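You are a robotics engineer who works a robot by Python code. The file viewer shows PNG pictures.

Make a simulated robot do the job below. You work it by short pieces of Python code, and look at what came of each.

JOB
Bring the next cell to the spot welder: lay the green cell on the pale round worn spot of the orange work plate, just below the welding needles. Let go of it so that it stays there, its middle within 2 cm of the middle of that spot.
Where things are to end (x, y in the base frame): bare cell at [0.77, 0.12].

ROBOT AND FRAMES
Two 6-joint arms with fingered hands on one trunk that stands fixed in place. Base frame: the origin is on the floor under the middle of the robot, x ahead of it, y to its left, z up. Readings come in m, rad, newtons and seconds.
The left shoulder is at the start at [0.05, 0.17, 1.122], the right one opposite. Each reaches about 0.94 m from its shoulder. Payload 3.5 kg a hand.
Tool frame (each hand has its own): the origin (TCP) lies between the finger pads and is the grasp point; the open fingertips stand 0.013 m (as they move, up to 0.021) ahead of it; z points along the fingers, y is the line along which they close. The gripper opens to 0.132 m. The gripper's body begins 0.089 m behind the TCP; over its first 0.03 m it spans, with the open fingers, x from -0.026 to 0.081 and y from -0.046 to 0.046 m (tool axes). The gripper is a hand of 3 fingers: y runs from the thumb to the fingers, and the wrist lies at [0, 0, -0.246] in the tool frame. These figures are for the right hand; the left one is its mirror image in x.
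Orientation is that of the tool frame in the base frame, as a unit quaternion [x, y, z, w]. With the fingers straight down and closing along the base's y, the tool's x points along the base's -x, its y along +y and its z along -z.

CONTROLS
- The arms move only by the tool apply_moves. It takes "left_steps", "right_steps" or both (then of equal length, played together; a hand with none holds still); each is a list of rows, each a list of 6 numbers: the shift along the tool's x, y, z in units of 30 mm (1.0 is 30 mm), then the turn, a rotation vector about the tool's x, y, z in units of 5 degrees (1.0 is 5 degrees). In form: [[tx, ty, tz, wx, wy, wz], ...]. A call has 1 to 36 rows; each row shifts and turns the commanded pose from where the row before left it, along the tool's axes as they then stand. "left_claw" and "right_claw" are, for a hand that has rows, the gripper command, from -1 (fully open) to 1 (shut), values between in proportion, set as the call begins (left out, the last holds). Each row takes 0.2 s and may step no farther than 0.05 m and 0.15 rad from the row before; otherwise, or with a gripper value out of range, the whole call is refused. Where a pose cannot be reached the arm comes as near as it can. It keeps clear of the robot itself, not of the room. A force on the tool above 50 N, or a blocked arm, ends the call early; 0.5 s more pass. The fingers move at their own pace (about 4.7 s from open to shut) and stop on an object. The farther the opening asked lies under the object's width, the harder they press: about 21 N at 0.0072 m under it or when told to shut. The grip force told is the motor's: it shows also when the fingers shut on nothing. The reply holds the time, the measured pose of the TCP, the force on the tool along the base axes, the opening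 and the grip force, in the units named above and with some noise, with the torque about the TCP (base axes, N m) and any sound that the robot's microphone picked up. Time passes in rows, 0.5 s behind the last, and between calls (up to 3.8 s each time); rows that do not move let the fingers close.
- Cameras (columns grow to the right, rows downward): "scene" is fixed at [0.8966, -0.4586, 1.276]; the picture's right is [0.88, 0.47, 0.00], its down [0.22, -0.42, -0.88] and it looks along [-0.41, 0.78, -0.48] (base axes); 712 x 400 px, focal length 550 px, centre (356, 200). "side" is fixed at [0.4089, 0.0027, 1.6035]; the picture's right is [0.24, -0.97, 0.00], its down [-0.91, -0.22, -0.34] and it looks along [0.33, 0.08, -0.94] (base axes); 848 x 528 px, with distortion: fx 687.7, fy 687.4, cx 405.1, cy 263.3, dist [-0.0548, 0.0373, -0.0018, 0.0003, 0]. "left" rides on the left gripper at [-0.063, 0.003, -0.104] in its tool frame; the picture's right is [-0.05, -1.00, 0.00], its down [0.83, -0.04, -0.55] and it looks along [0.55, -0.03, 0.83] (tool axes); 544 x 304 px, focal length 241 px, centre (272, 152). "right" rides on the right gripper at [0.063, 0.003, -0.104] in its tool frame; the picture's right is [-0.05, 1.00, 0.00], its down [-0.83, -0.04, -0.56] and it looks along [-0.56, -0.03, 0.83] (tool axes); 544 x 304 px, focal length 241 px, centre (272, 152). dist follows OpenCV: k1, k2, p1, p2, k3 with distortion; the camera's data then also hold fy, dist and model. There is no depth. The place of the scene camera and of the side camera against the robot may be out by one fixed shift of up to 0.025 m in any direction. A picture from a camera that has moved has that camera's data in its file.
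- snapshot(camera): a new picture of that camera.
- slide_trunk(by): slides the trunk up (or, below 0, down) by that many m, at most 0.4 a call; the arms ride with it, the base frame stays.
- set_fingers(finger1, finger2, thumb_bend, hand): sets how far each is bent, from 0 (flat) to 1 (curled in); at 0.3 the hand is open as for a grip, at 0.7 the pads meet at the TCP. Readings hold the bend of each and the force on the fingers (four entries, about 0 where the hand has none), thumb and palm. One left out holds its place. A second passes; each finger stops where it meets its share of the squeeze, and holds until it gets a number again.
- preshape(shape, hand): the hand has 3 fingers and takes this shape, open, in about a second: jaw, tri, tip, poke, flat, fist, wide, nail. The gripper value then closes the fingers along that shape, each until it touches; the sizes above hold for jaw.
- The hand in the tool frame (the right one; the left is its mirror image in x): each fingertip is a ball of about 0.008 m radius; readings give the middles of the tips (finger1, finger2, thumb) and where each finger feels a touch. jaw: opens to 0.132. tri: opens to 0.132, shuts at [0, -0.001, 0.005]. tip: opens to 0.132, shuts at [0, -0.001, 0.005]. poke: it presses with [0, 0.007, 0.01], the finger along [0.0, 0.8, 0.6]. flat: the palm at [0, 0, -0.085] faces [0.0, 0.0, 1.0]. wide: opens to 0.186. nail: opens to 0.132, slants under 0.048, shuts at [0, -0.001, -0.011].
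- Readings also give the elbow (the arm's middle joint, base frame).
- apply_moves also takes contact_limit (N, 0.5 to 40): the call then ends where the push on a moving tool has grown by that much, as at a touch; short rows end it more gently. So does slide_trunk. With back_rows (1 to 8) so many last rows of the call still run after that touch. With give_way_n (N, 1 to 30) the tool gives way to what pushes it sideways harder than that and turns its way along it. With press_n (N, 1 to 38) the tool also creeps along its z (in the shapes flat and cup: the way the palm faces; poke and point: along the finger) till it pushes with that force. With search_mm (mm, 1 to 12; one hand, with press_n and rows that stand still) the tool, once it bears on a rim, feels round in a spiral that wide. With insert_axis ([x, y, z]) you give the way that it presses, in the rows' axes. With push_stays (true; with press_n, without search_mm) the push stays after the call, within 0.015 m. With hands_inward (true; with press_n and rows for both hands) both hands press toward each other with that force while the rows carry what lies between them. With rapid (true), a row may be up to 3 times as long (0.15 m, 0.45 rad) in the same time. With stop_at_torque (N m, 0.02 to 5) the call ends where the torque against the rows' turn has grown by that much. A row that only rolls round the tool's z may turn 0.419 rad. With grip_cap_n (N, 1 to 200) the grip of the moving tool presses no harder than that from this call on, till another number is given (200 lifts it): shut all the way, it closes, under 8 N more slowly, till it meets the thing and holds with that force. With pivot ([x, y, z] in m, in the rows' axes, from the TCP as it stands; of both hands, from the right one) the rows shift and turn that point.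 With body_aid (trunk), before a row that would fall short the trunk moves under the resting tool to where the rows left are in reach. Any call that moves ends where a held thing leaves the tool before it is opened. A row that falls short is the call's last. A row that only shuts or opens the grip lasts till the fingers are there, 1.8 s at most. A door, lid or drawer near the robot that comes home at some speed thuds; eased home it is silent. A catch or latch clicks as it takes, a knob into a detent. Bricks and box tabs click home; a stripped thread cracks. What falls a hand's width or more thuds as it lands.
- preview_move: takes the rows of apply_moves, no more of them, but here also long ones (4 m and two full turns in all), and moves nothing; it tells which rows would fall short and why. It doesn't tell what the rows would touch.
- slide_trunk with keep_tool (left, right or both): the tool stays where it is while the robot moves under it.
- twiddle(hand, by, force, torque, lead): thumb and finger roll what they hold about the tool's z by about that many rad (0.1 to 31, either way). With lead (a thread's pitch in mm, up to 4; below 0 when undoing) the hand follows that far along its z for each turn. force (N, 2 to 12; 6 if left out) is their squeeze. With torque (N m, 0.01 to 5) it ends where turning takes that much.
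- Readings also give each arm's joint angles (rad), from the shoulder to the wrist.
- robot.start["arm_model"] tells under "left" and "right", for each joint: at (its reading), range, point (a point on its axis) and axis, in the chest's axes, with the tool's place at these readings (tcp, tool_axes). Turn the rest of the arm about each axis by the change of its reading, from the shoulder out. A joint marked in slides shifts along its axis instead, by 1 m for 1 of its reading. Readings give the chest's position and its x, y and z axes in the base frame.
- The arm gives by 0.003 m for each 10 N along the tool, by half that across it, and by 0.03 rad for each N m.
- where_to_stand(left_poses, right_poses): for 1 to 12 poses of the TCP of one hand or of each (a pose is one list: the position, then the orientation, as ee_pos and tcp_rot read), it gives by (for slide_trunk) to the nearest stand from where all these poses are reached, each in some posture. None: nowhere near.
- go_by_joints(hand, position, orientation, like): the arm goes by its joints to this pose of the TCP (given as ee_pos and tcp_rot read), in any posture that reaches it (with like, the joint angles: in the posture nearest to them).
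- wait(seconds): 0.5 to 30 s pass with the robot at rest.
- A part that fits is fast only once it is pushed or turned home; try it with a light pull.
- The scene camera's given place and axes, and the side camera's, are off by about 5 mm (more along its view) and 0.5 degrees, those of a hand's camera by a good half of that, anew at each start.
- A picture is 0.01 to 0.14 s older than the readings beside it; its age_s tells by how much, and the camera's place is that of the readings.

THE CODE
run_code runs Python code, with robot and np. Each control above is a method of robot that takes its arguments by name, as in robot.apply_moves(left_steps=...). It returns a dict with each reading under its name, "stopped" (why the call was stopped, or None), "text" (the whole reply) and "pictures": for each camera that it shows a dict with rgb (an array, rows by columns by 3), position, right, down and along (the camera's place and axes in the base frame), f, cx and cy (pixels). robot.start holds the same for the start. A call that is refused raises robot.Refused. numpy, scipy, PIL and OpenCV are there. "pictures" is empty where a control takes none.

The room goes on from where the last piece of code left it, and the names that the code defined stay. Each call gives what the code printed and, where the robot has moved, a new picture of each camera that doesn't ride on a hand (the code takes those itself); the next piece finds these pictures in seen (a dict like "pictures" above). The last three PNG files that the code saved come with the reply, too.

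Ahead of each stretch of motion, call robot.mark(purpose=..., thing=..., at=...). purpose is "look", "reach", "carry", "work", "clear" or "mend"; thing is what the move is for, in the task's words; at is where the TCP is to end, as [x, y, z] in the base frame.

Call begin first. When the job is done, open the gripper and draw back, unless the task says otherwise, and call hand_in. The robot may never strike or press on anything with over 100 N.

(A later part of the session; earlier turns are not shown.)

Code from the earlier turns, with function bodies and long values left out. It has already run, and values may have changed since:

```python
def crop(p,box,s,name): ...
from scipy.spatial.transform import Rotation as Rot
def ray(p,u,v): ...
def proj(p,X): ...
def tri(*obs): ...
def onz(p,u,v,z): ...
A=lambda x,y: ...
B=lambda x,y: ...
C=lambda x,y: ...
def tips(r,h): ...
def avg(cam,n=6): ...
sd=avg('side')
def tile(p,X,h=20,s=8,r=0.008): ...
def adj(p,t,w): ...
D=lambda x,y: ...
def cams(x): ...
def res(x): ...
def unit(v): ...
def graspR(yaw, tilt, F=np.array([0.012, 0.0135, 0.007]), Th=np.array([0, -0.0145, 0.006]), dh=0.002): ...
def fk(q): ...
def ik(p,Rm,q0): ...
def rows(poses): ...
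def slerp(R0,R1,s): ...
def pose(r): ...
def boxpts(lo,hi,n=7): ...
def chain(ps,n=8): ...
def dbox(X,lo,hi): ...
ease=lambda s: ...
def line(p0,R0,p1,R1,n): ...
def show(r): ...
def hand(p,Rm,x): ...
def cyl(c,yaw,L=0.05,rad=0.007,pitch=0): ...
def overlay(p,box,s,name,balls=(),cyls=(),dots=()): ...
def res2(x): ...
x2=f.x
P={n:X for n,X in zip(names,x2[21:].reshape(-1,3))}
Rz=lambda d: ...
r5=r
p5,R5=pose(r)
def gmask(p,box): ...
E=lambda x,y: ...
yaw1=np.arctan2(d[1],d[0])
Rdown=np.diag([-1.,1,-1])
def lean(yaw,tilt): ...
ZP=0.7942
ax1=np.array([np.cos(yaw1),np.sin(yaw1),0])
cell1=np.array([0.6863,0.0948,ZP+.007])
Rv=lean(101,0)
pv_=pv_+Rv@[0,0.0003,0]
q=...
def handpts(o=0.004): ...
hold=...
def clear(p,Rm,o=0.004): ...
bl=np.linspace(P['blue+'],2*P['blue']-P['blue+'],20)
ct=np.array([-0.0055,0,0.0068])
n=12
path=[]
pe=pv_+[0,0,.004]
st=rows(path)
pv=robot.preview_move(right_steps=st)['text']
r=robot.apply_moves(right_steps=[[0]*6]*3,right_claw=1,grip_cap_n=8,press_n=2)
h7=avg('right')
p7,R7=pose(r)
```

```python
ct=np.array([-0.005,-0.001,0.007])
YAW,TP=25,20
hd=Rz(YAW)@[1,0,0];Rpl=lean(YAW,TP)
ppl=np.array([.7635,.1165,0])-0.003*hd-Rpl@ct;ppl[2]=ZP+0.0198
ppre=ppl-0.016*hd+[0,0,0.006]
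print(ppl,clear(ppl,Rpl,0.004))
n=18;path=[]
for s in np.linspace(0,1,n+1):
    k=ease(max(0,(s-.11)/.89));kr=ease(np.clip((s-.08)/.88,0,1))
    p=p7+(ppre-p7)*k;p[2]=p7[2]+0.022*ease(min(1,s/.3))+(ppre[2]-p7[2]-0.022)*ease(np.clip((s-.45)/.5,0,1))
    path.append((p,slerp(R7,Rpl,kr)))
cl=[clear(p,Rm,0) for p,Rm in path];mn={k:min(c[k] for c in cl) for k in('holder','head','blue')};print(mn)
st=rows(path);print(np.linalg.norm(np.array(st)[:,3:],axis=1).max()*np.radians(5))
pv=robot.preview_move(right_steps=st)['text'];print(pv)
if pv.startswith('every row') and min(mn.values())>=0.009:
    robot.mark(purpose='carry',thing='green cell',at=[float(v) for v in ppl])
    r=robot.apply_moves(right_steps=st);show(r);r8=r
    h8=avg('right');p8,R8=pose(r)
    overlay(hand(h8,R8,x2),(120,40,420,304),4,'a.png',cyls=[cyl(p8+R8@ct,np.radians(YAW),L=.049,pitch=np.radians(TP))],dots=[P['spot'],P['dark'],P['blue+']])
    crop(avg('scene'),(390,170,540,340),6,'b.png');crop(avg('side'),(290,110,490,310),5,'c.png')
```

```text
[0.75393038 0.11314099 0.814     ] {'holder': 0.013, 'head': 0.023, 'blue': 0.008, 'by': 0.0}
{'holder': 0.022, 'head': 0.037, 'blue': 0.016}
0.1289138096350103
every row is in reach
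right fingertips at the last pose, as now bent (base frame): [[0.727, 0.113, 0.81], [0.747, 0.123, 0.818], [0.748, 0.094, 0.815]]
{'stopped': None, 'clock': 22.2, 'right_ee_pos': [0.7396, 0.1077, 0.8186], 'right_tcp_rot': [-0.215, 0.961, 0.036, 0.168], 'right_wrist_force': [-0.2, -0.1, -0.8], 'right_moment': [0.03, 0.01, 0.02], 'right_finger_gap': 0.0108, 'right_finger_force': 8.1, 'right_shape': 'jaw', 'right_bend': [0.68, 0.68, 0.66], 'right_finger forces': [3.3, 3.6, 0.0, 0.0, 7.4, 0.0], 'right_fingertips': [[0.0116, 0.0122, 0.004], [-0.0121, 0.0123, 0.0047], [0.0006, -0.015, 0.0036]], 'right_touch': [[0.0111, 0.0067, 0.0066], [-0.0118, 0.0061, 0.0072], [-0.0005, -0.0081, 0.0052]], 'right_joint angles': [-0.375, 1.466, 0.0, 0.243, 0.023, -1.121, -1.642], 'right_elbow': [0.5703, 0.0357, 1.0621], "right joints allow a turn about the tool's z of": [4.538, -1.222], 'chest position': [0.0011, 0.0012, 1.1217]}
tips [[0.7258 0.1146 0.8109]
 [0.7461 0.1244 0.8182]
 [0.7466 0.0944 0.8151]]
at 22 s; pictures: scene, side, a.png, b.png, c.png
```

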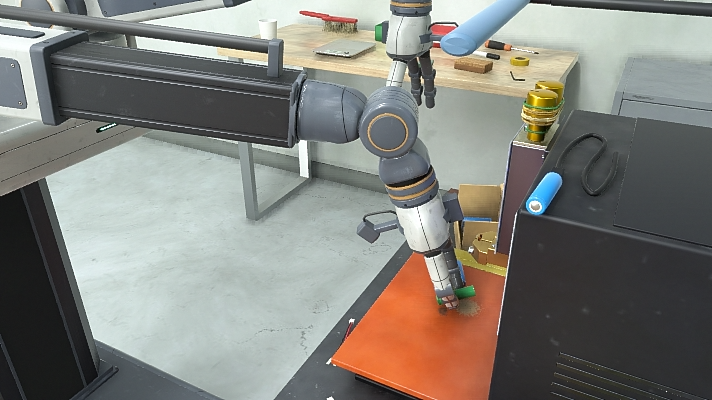

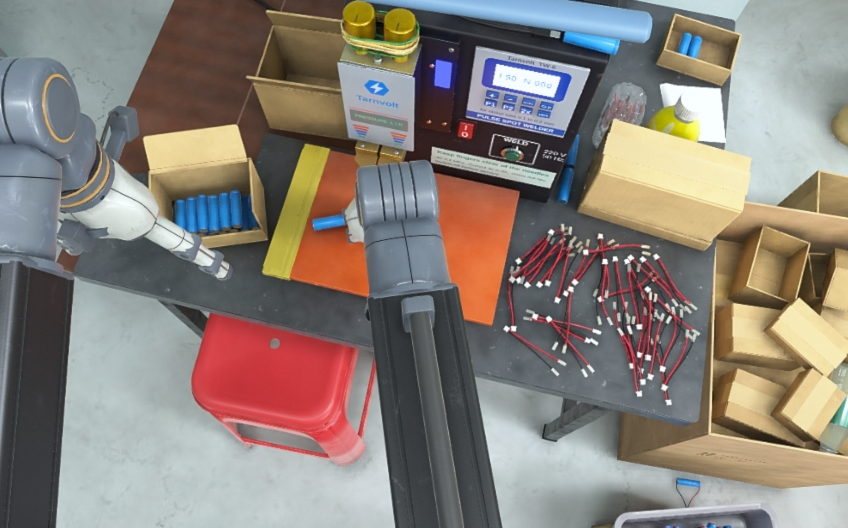

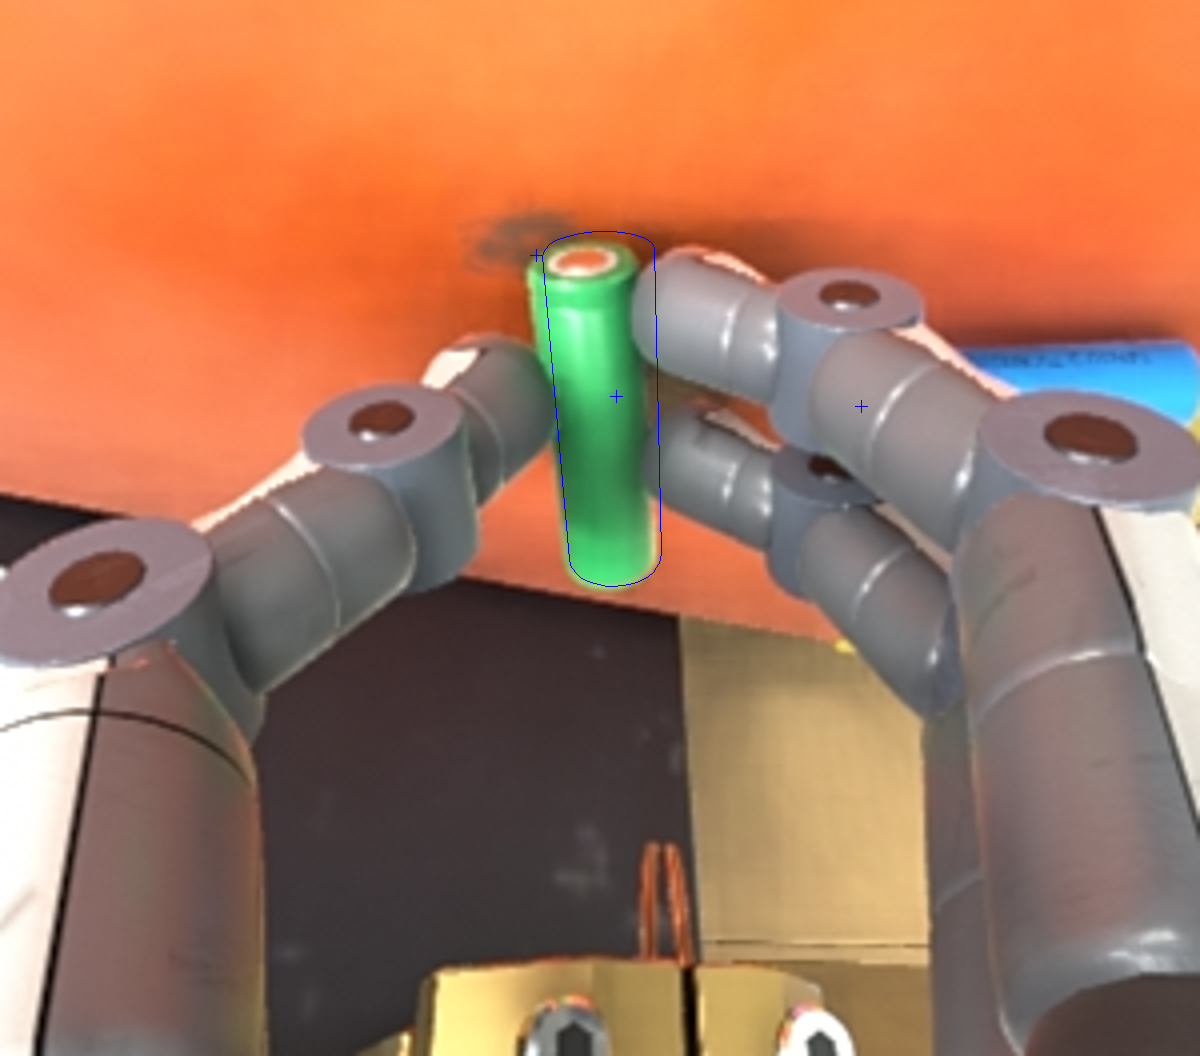

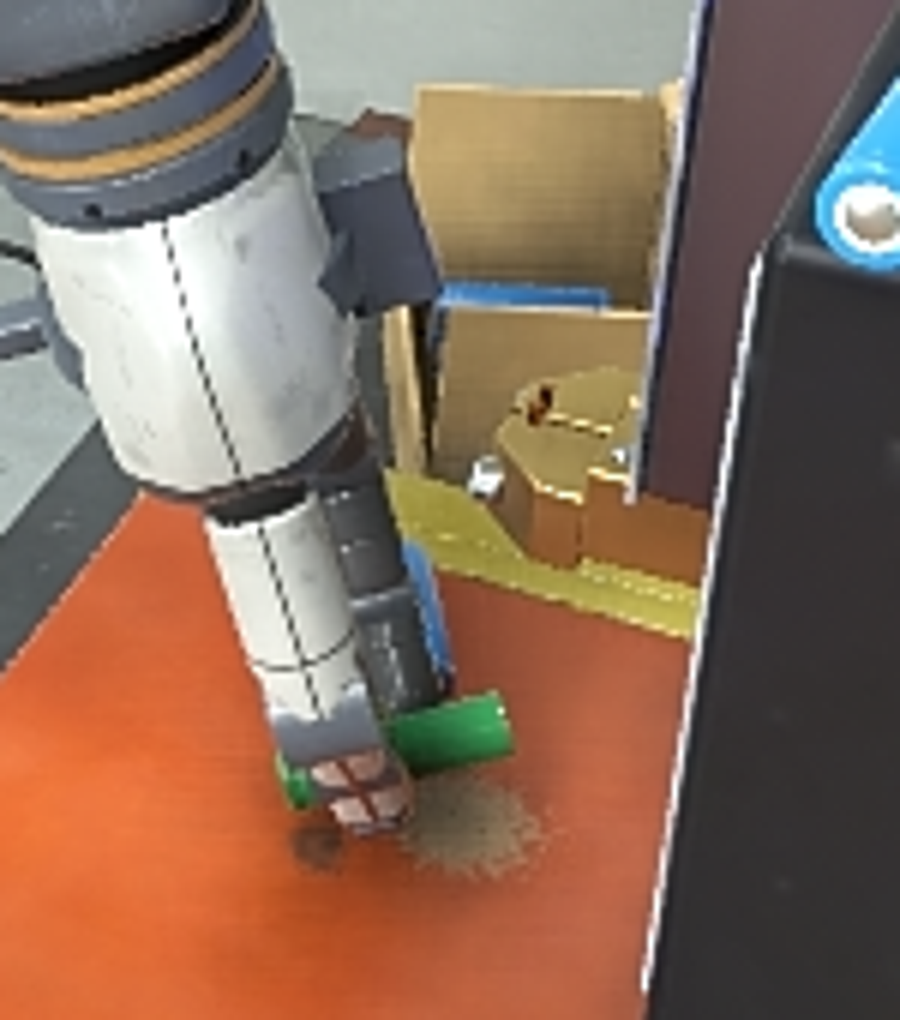

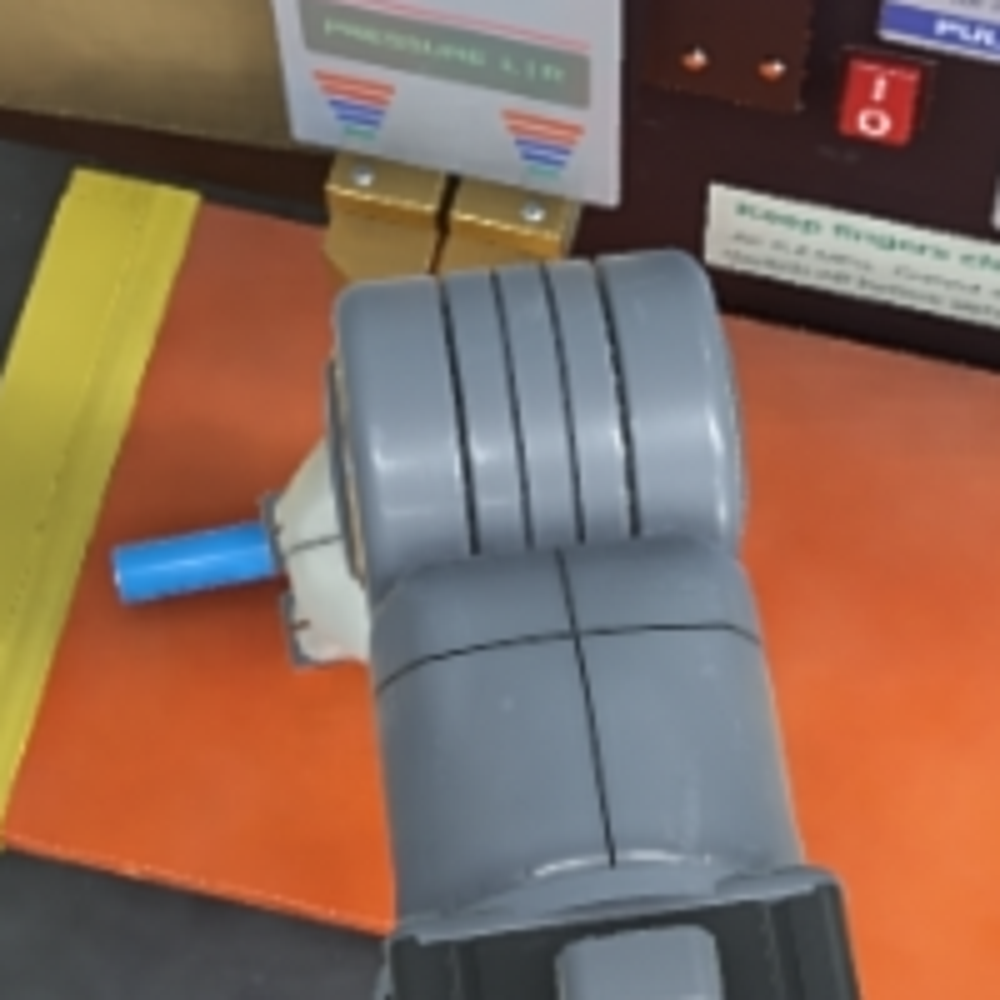

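```python
TP=18;Rpl=lean(YAW,TP)
ppl=np.array([.7635,.1175,0])-0.003*hd-Rpl@ct;ppl[2]=ZP+0.0193
print(ppl,clear(ppl,Rpl,0.004))
d=ppl-p8
path=[(p8,R8),(p8+d*[.25,.25,0],slerp(R8,Rpl,.25)),(p8+d*[.55,.55,.15],slerp(R8,Rpl,.55)),(p8+d*[.82,.82,.35],slerp(R8,Rpl,.82)),(p8+d*[1,1,.65],Rpl),(ppl,Rpl),(ppl-[0,0,.001],Rpl),(ppl-[0,0,.002],Rpl)]
robot.mark(purpose='carry',thing='green cell',at=[float(v) for v in ppl])
r=robot.apply_moves(right_steps=rows(path),contact_limit=3);show(r);r9=r
h9=avg('right');p9,R9=pose(r)
overlay(hand(h9,R9,x2),(120,40,420,304),4,'a.png',dots=[P['spot'],P['dark'],P['blue+']])
crop(avg('scene'),(390,170,540,340),6,'b.png')
```

```text
[0.75408826 0.11421461 0.8135    ] {'holder': 0.01, 'head': 0.019, 'blue': 0.007, 'by': 0.0}
{'stopped': None, 'clock': 23.8, 'right_ee_pos': [0.7552, 0.1128, 0.8132], 'right_tcp_rot': [-0.213, 0.964, 0.033, 0.155], 'right_wrist_force': [0.3, 0.1, 2.0], 'right_moment': [-0.02, 0.0, 0.0], 'right_finger_gap': 0.0108, 'right_finger_force': 8.6, 'right_shape': 'jaw', 'right_bend': [0.68, 0.68, 0.66], 'right_finger forces': [4.1, 3.3, 0.0, 0.1, 7.7, 0.0], 'right_fingertips': [[0.0116, 0.0122, 0.004], [-0.0121, 0.0123, 0.0047], [0.0006, -0.015, 0.0036]], 'right_touch': [[0.0107, 0.0054, 0.0058], [-0.0119, 0.0059, 0.0076], [0.0004, -0.008, 0.0056]], 'right_joint angles': [-0.377, 1.463, 0.0, 0.265, 0.017, -1.145, -1.634], 'right_elbow': [0.5932, 0.0451, 1.0591], "right joints allow a turn about the tool's z of": [4.538, -1.222], 'chest position': [0.001, 0.0012, 1.1218]}
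tips [[0.7412 0.1197 0.8057]
 [0.7618 0.1294 0.8125]
 [0.762  0.0994 0.8096]]
at 24 s; pictures: scene, side, a.png, b.png
```

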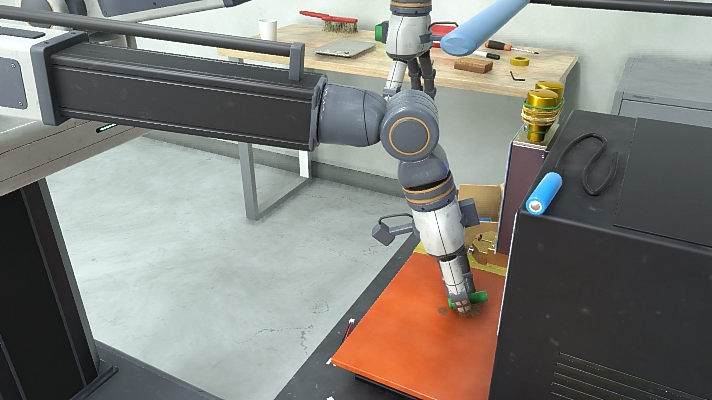

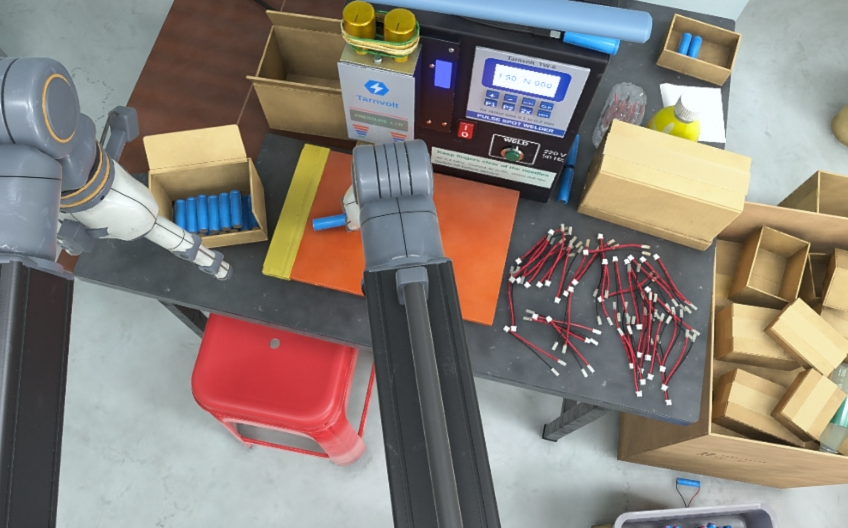

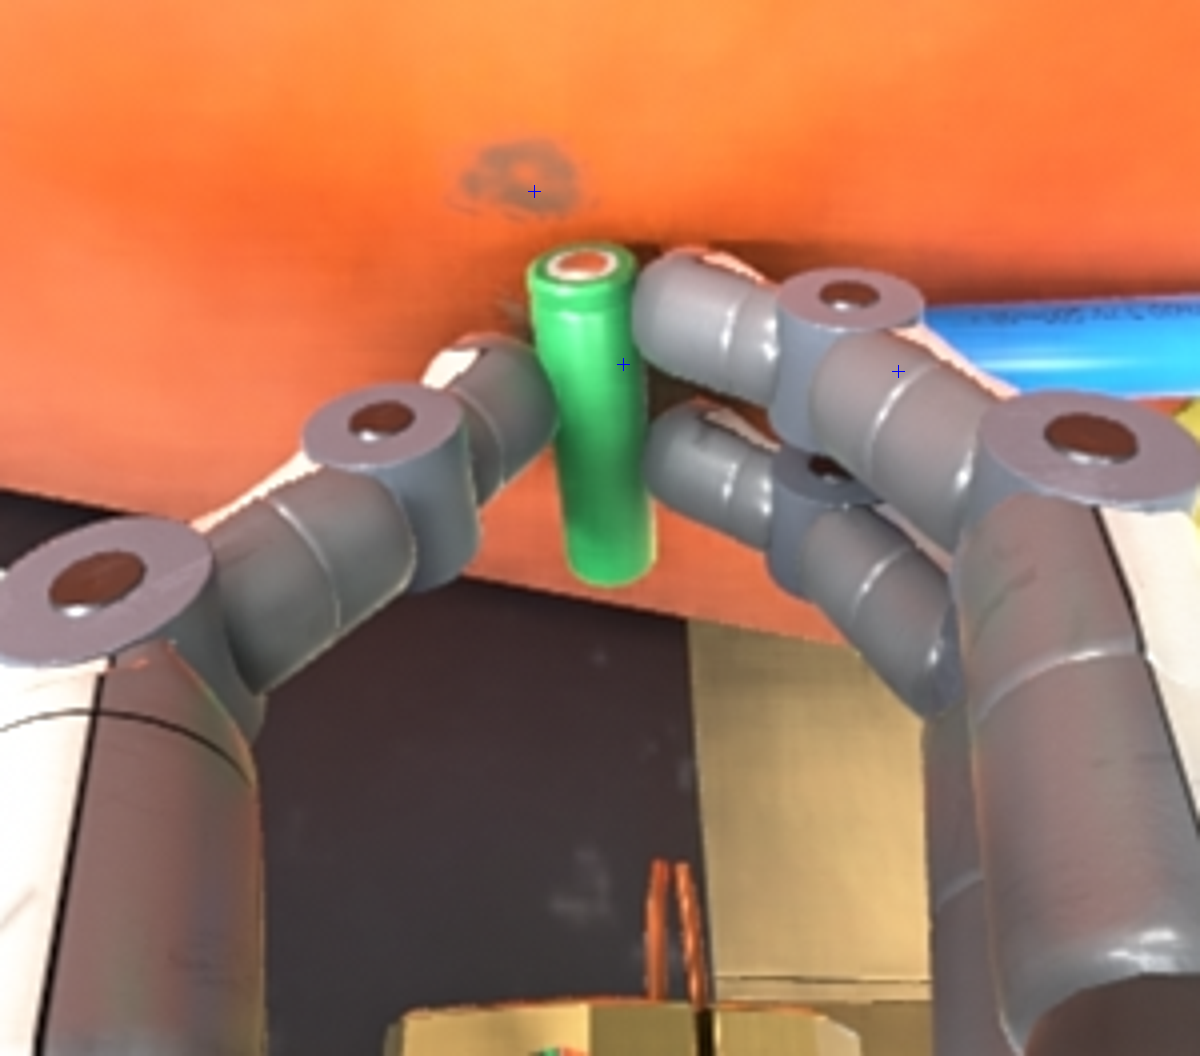

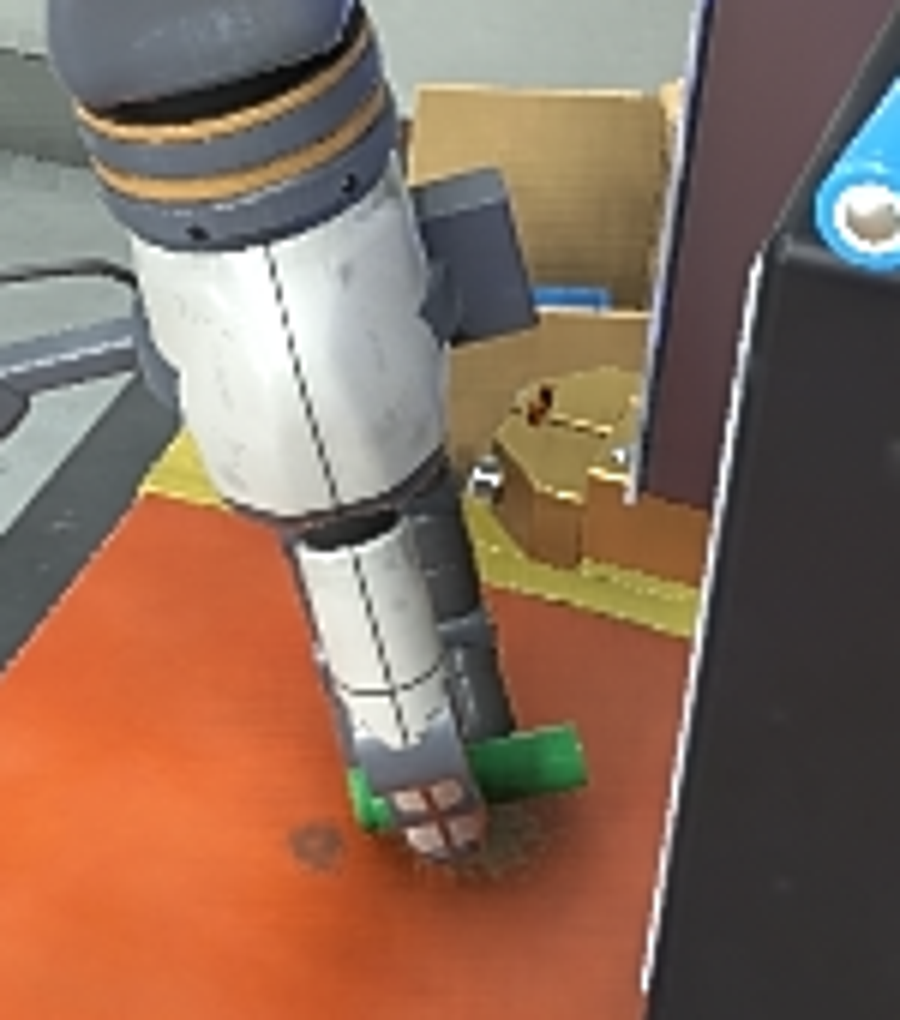

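```python
pout=p9-0.10*hd+[0,0,0.11]
robot.mark(purpose='clear',thing='green cell',at=[float(v) for v in pout])
r=robot.apply_moves(right_steps=[[0]*6]*2,right_claw=0.70);show(r);r10=r
h10=avg('right');p10,R10=pose(r)
overlay(hand(h10,R10,x2),(120,40,420,304),4,'a.png',dots=[P['spot'],P['dark'],P['blue+']])
crop(avg('scene'),(390,170,540,340),6,'b.png')
```

```text
{'stopped': None, 'clock': 25.1, 'right_ee_pos': [0.755, 0.1131, 0.8133], 'right_tcp_rot': [-0.213, 0.964, 0.033, 0.155], 'right_wrist_force': [0.4, 0.5, 1.1], 'right_mean force': [0.2, 0.2, 1.12], 'right_moment': [-0.01, 0.02, 0.0], 'right_finger_gap': 0.0176, 'right_finger_force': 0.1, 'right_shape': 'jaw', 'right_bend': [0.65, 0.65, 0.65], 'right_finger forces': [1.1, 0.0, 0.0, 0.0, 0.1, 0.0], 'right_fingertips': [[0.0122, 0.0159, 0.004], [-0.0113, 0.0169, 0.0059], [0.0, -0.0184, 0.0043]], 'right_touch': [[0.0165, 0.0147, 0.0142], None, None], 'right_joint angles': [-0.375, 1.463, 0.0, 0.265, 0.019, -1.145, -1.635], 'right_elbow': [0.5912, 0.0447, 1.0581], "right joints allow a turn about the tool's z of": [4.538, -1.222], 'chest position': [0.001, 0.0011, 1.1217]}
tips [[0.7389 0.1232 0.8056]
 [0.7593 0.1337 0.8112]
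 [0.764  0.097  0.8093]]
at 25 s; pictures: scene, side, a.png, b.png
```

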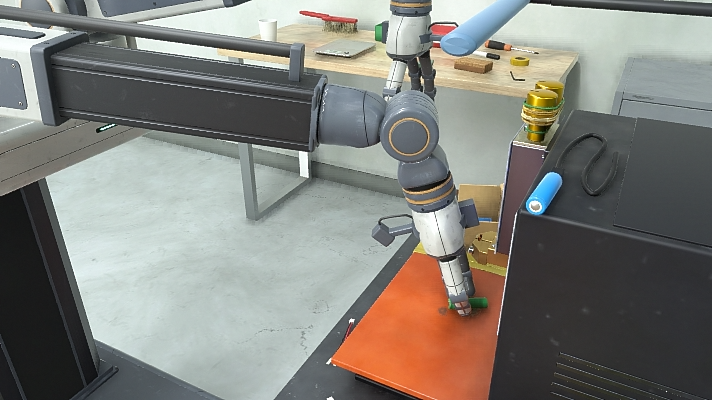

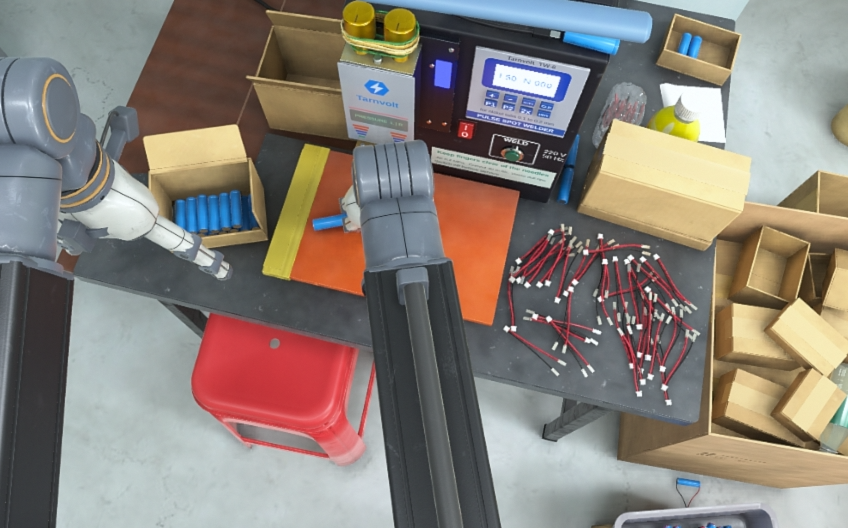

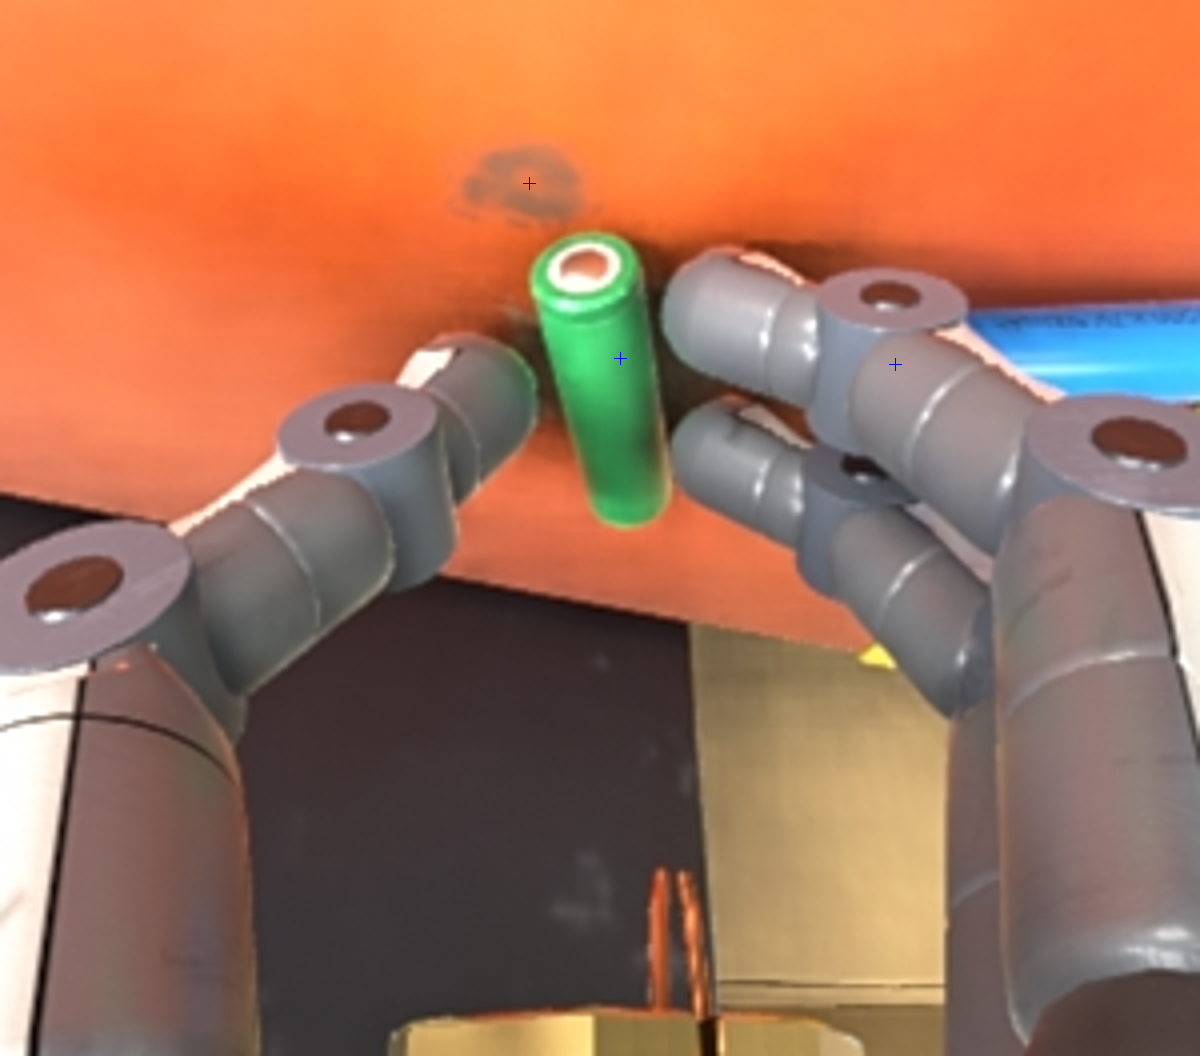

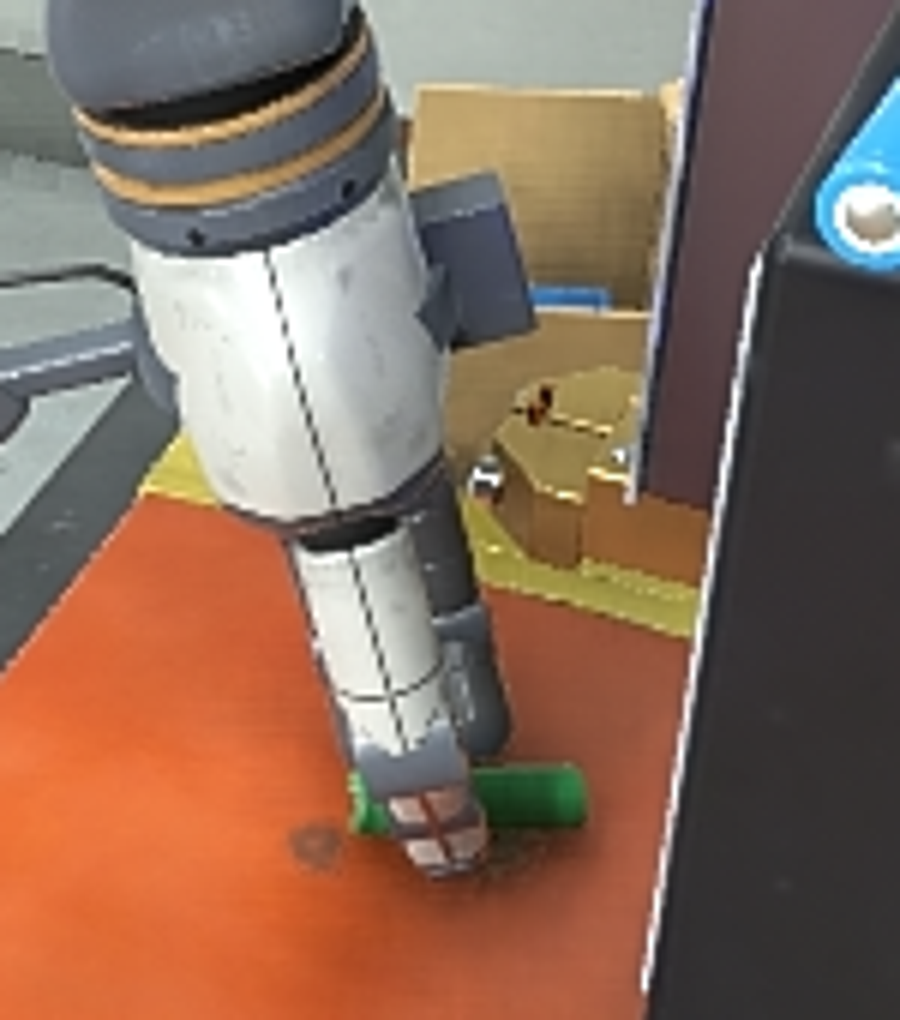

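```python
pout=np.array([0.62,0.0,0.95]);c1=p10-0.06*hd+[0,0,0.06]
n=14;S_=[0,.04,.12,.21,.31,.41,.51,.61,.70,.78,.85,.91,.955,.985,1]
path=[((1-s)**2*p10+2*s*(1-s)*c1+s*s*pout,R10) for s in S_]
cl=[clear(p,Rm,0.003+0.014*(0.27+0.2*i)) for i,(p,Rm) in enumerate(path)];mn={k:min(c[k] for c in cl) for k in('holder','head','blue')};print(cl[:4],mn)
st=rows(path)+[[0]*6]*5
pv=robot.preview_move(right_steps=st)['text'];print(pv)
if pv.startswith('every row') and min(mn.values())>=0.004:
    robot.mark(purpose='clear',thing='green cell',at=[float(v) for v in pout])
    r=robot.apply_moves(right_steps=st,right_claw=-1);show(r)
    sF=avg('scene');dF=avg('side')
    crop(dF,(290,110,490,310),5,'a.png');crop(sF,(370,190,530,350),6,'b.png')
    a,b,c=cams(x2)
    def cen(p,box,ch):
        im=p['rgb'][box[1]:box[3],box[0]:box[2]].astype(float)
        m=(im[...,1]>im[...,0]+15)&(im[...,1]>im[...,2]+10) if ch=='g' else (im[...,2]>im[...,0]+30)&(im[...,2]>im[...,1]+10)
        y,x=np.nonzero(m);return (x.mean()+box[0]+.5,y.mean()+box[1]+.5)
    g=tri((a,cen(dF,(340,180,430,250),'g')),(b,cen(sF,(430,285,505,330),'g')));print('green',g,'to spot',np.linalg.norm(g[0][:2]-P['spot'][:2]),'to given',np.linalg.norm(g[0][:2]-[.77,.12]))
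    print('blue px',cen(sd,(300,200,365,240),'b'),cen(dF,(300,200,365,240),'b'))
```

```text
[{'holder': 0.01, 'head': 0.019, 'blue': 0.006, 'by': 0.0}, {'holder': 0.017, 'head': 0.023, 'blue': 0.006, 'by': 0.0}, {'holder': 0.028, 'head': 0.032, 'blue': 0.013, 'by': 4.0}, {'holder': 0.031, 'head': 0.043, 'blue': 0.027, 'by': 4.0}] {'holder': 0.01, 'head': 0.019, 'blue': 0.006}
every row is in reach
right fingertips at the last pose, as now bent (base frame): [[0.604, 0.01, 0.941], [0.625, 0.021, 0.947], [0.629, -0.016, 0.945]]
{'stopped': None, 'clock': 29.0, 'right_ee_pos': [0.621, -0.0002, 0.9482], 'right_tcp_rot': [-0.214, 0.964, 0.034, 0.154], 'right_wrist_force': [0.8, 0.2, 0.6], 'right_mean force': [-0.08, 0.03, 0.09], 'right_moment': [0.01, 0.01, -0.01], 'right_finger_gap': 0.1318, 'right_finger_force': 0.0, 'right_shape': 'jaw', 'right_bend': [0.3, 0.3, 0.29], 'right_finger forces': [0.1, 0.0, 0.1, 0.1, 0.0, 0.0], 'right_fingertips': [[0.0122, 0.0733, 0.0056], [-0.0118, 0.074, 0.0047], [-0.0001, -0.0747, 0.0035]], 'right_joint angles': [-0.269, 1.689, 0.0, 0.101, 0.051, -1.375, -1.738], 'right_elbow': [0.4528, -0.0581, 1.1736], "right joints allow a turn about the tool's z of": [4.712, -1.222], 'chest position': [0.0009, 0.001, 1.1217]}
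tips [[ 0.5811  0.062   0.9391]
 [ 0.6012  0.0722  0.9474]
 [ 0.6537 -0.0674  0.9449]]
green (array([0.765 , 0.1178, 0.8011]), [0.0, 0.0]) to spot 0.0015659302383236862 to given 0.005462600113499067
blue px (np.float64(332.9931818181818), np.float64(221.68636363636364)) (np.float64(333.01141552511416), np.float64(221.6826484018265))
at 29 s; pictures: scene, side, a.png, b.png
```

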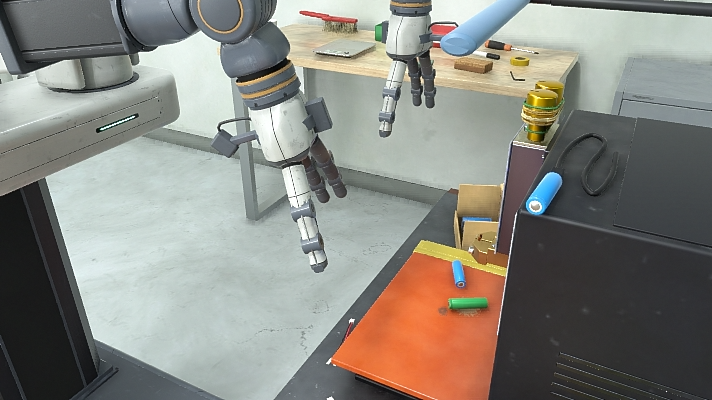

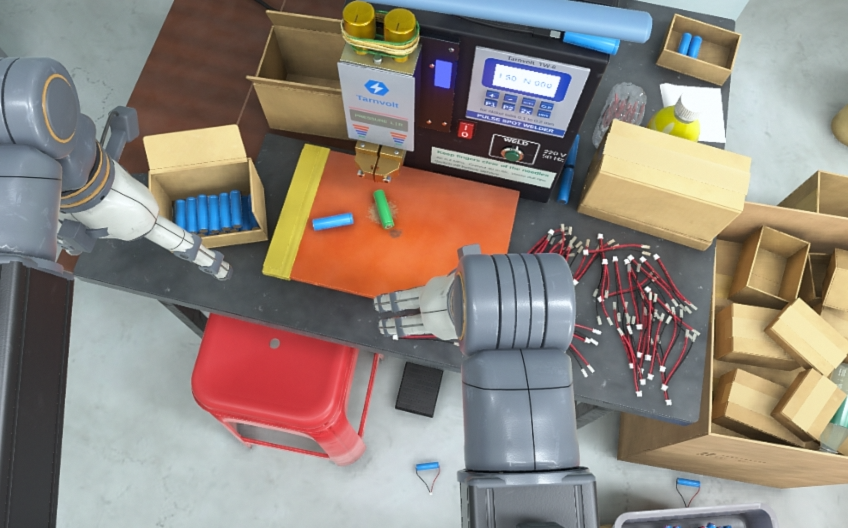

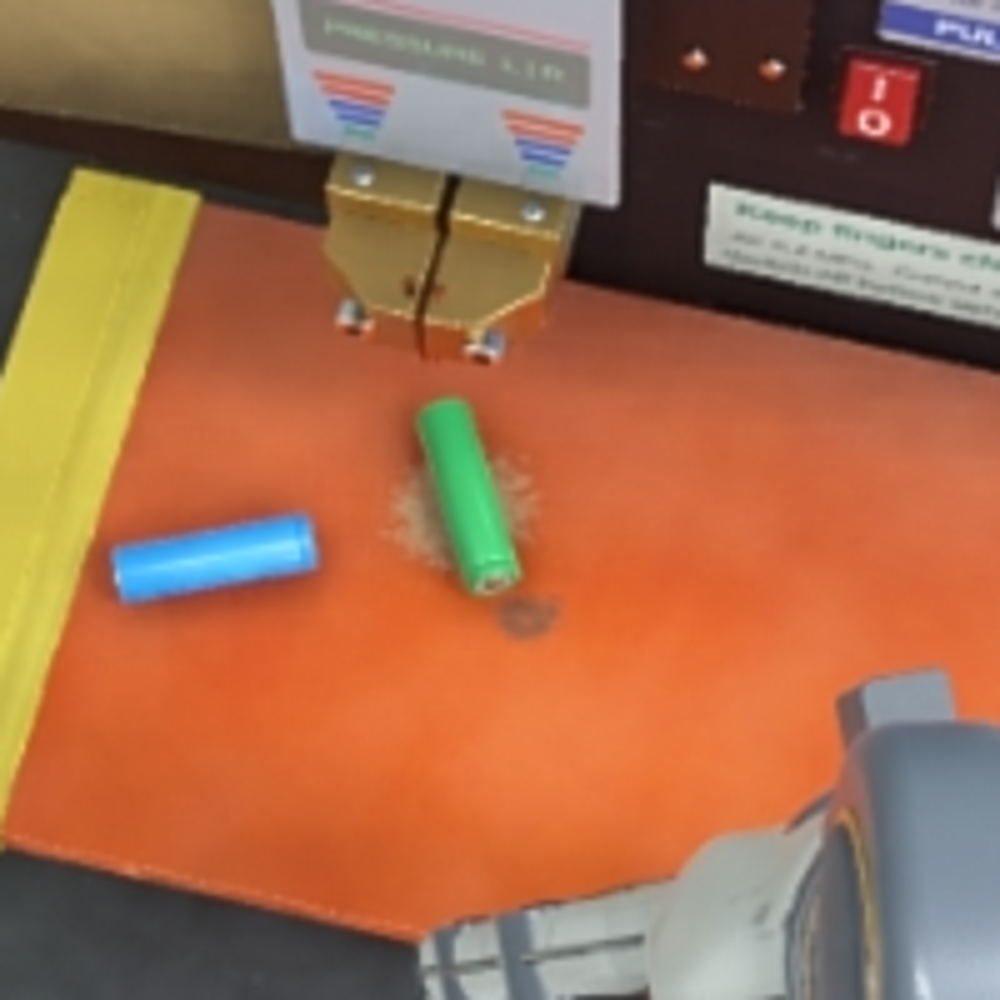

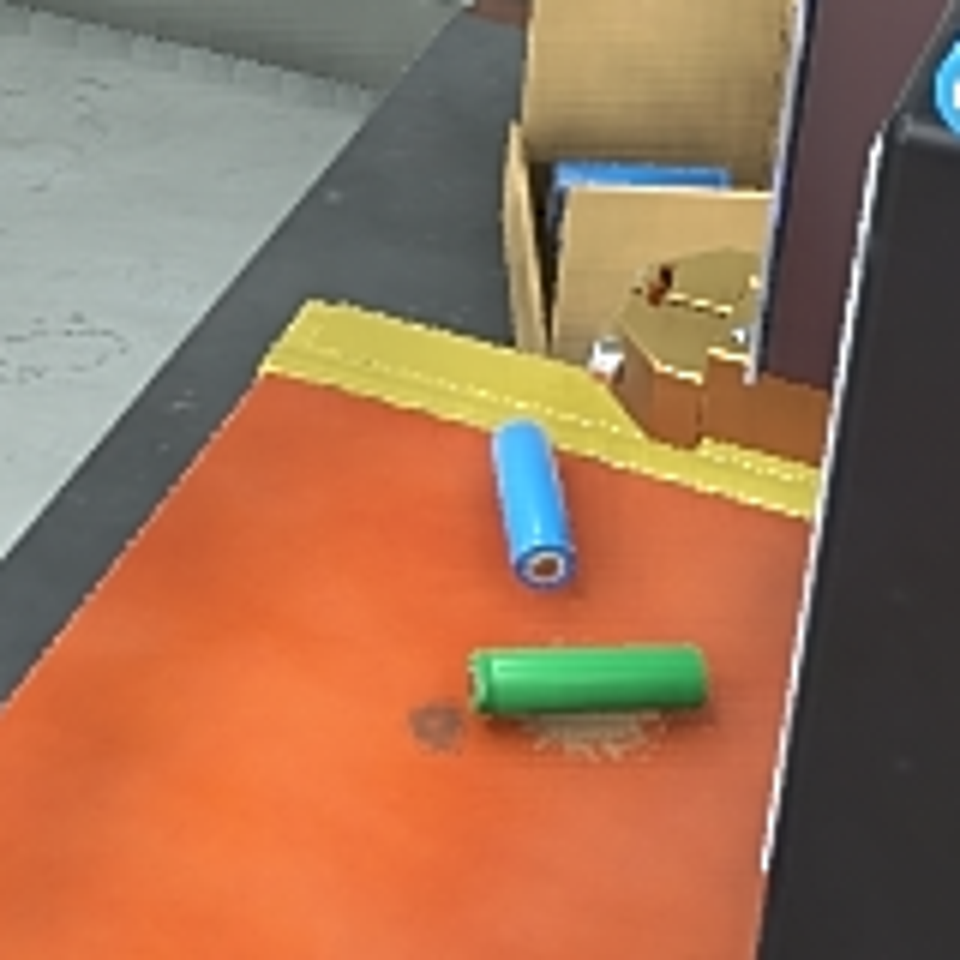

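Request:
hand_in()

```text
Handed in.
```

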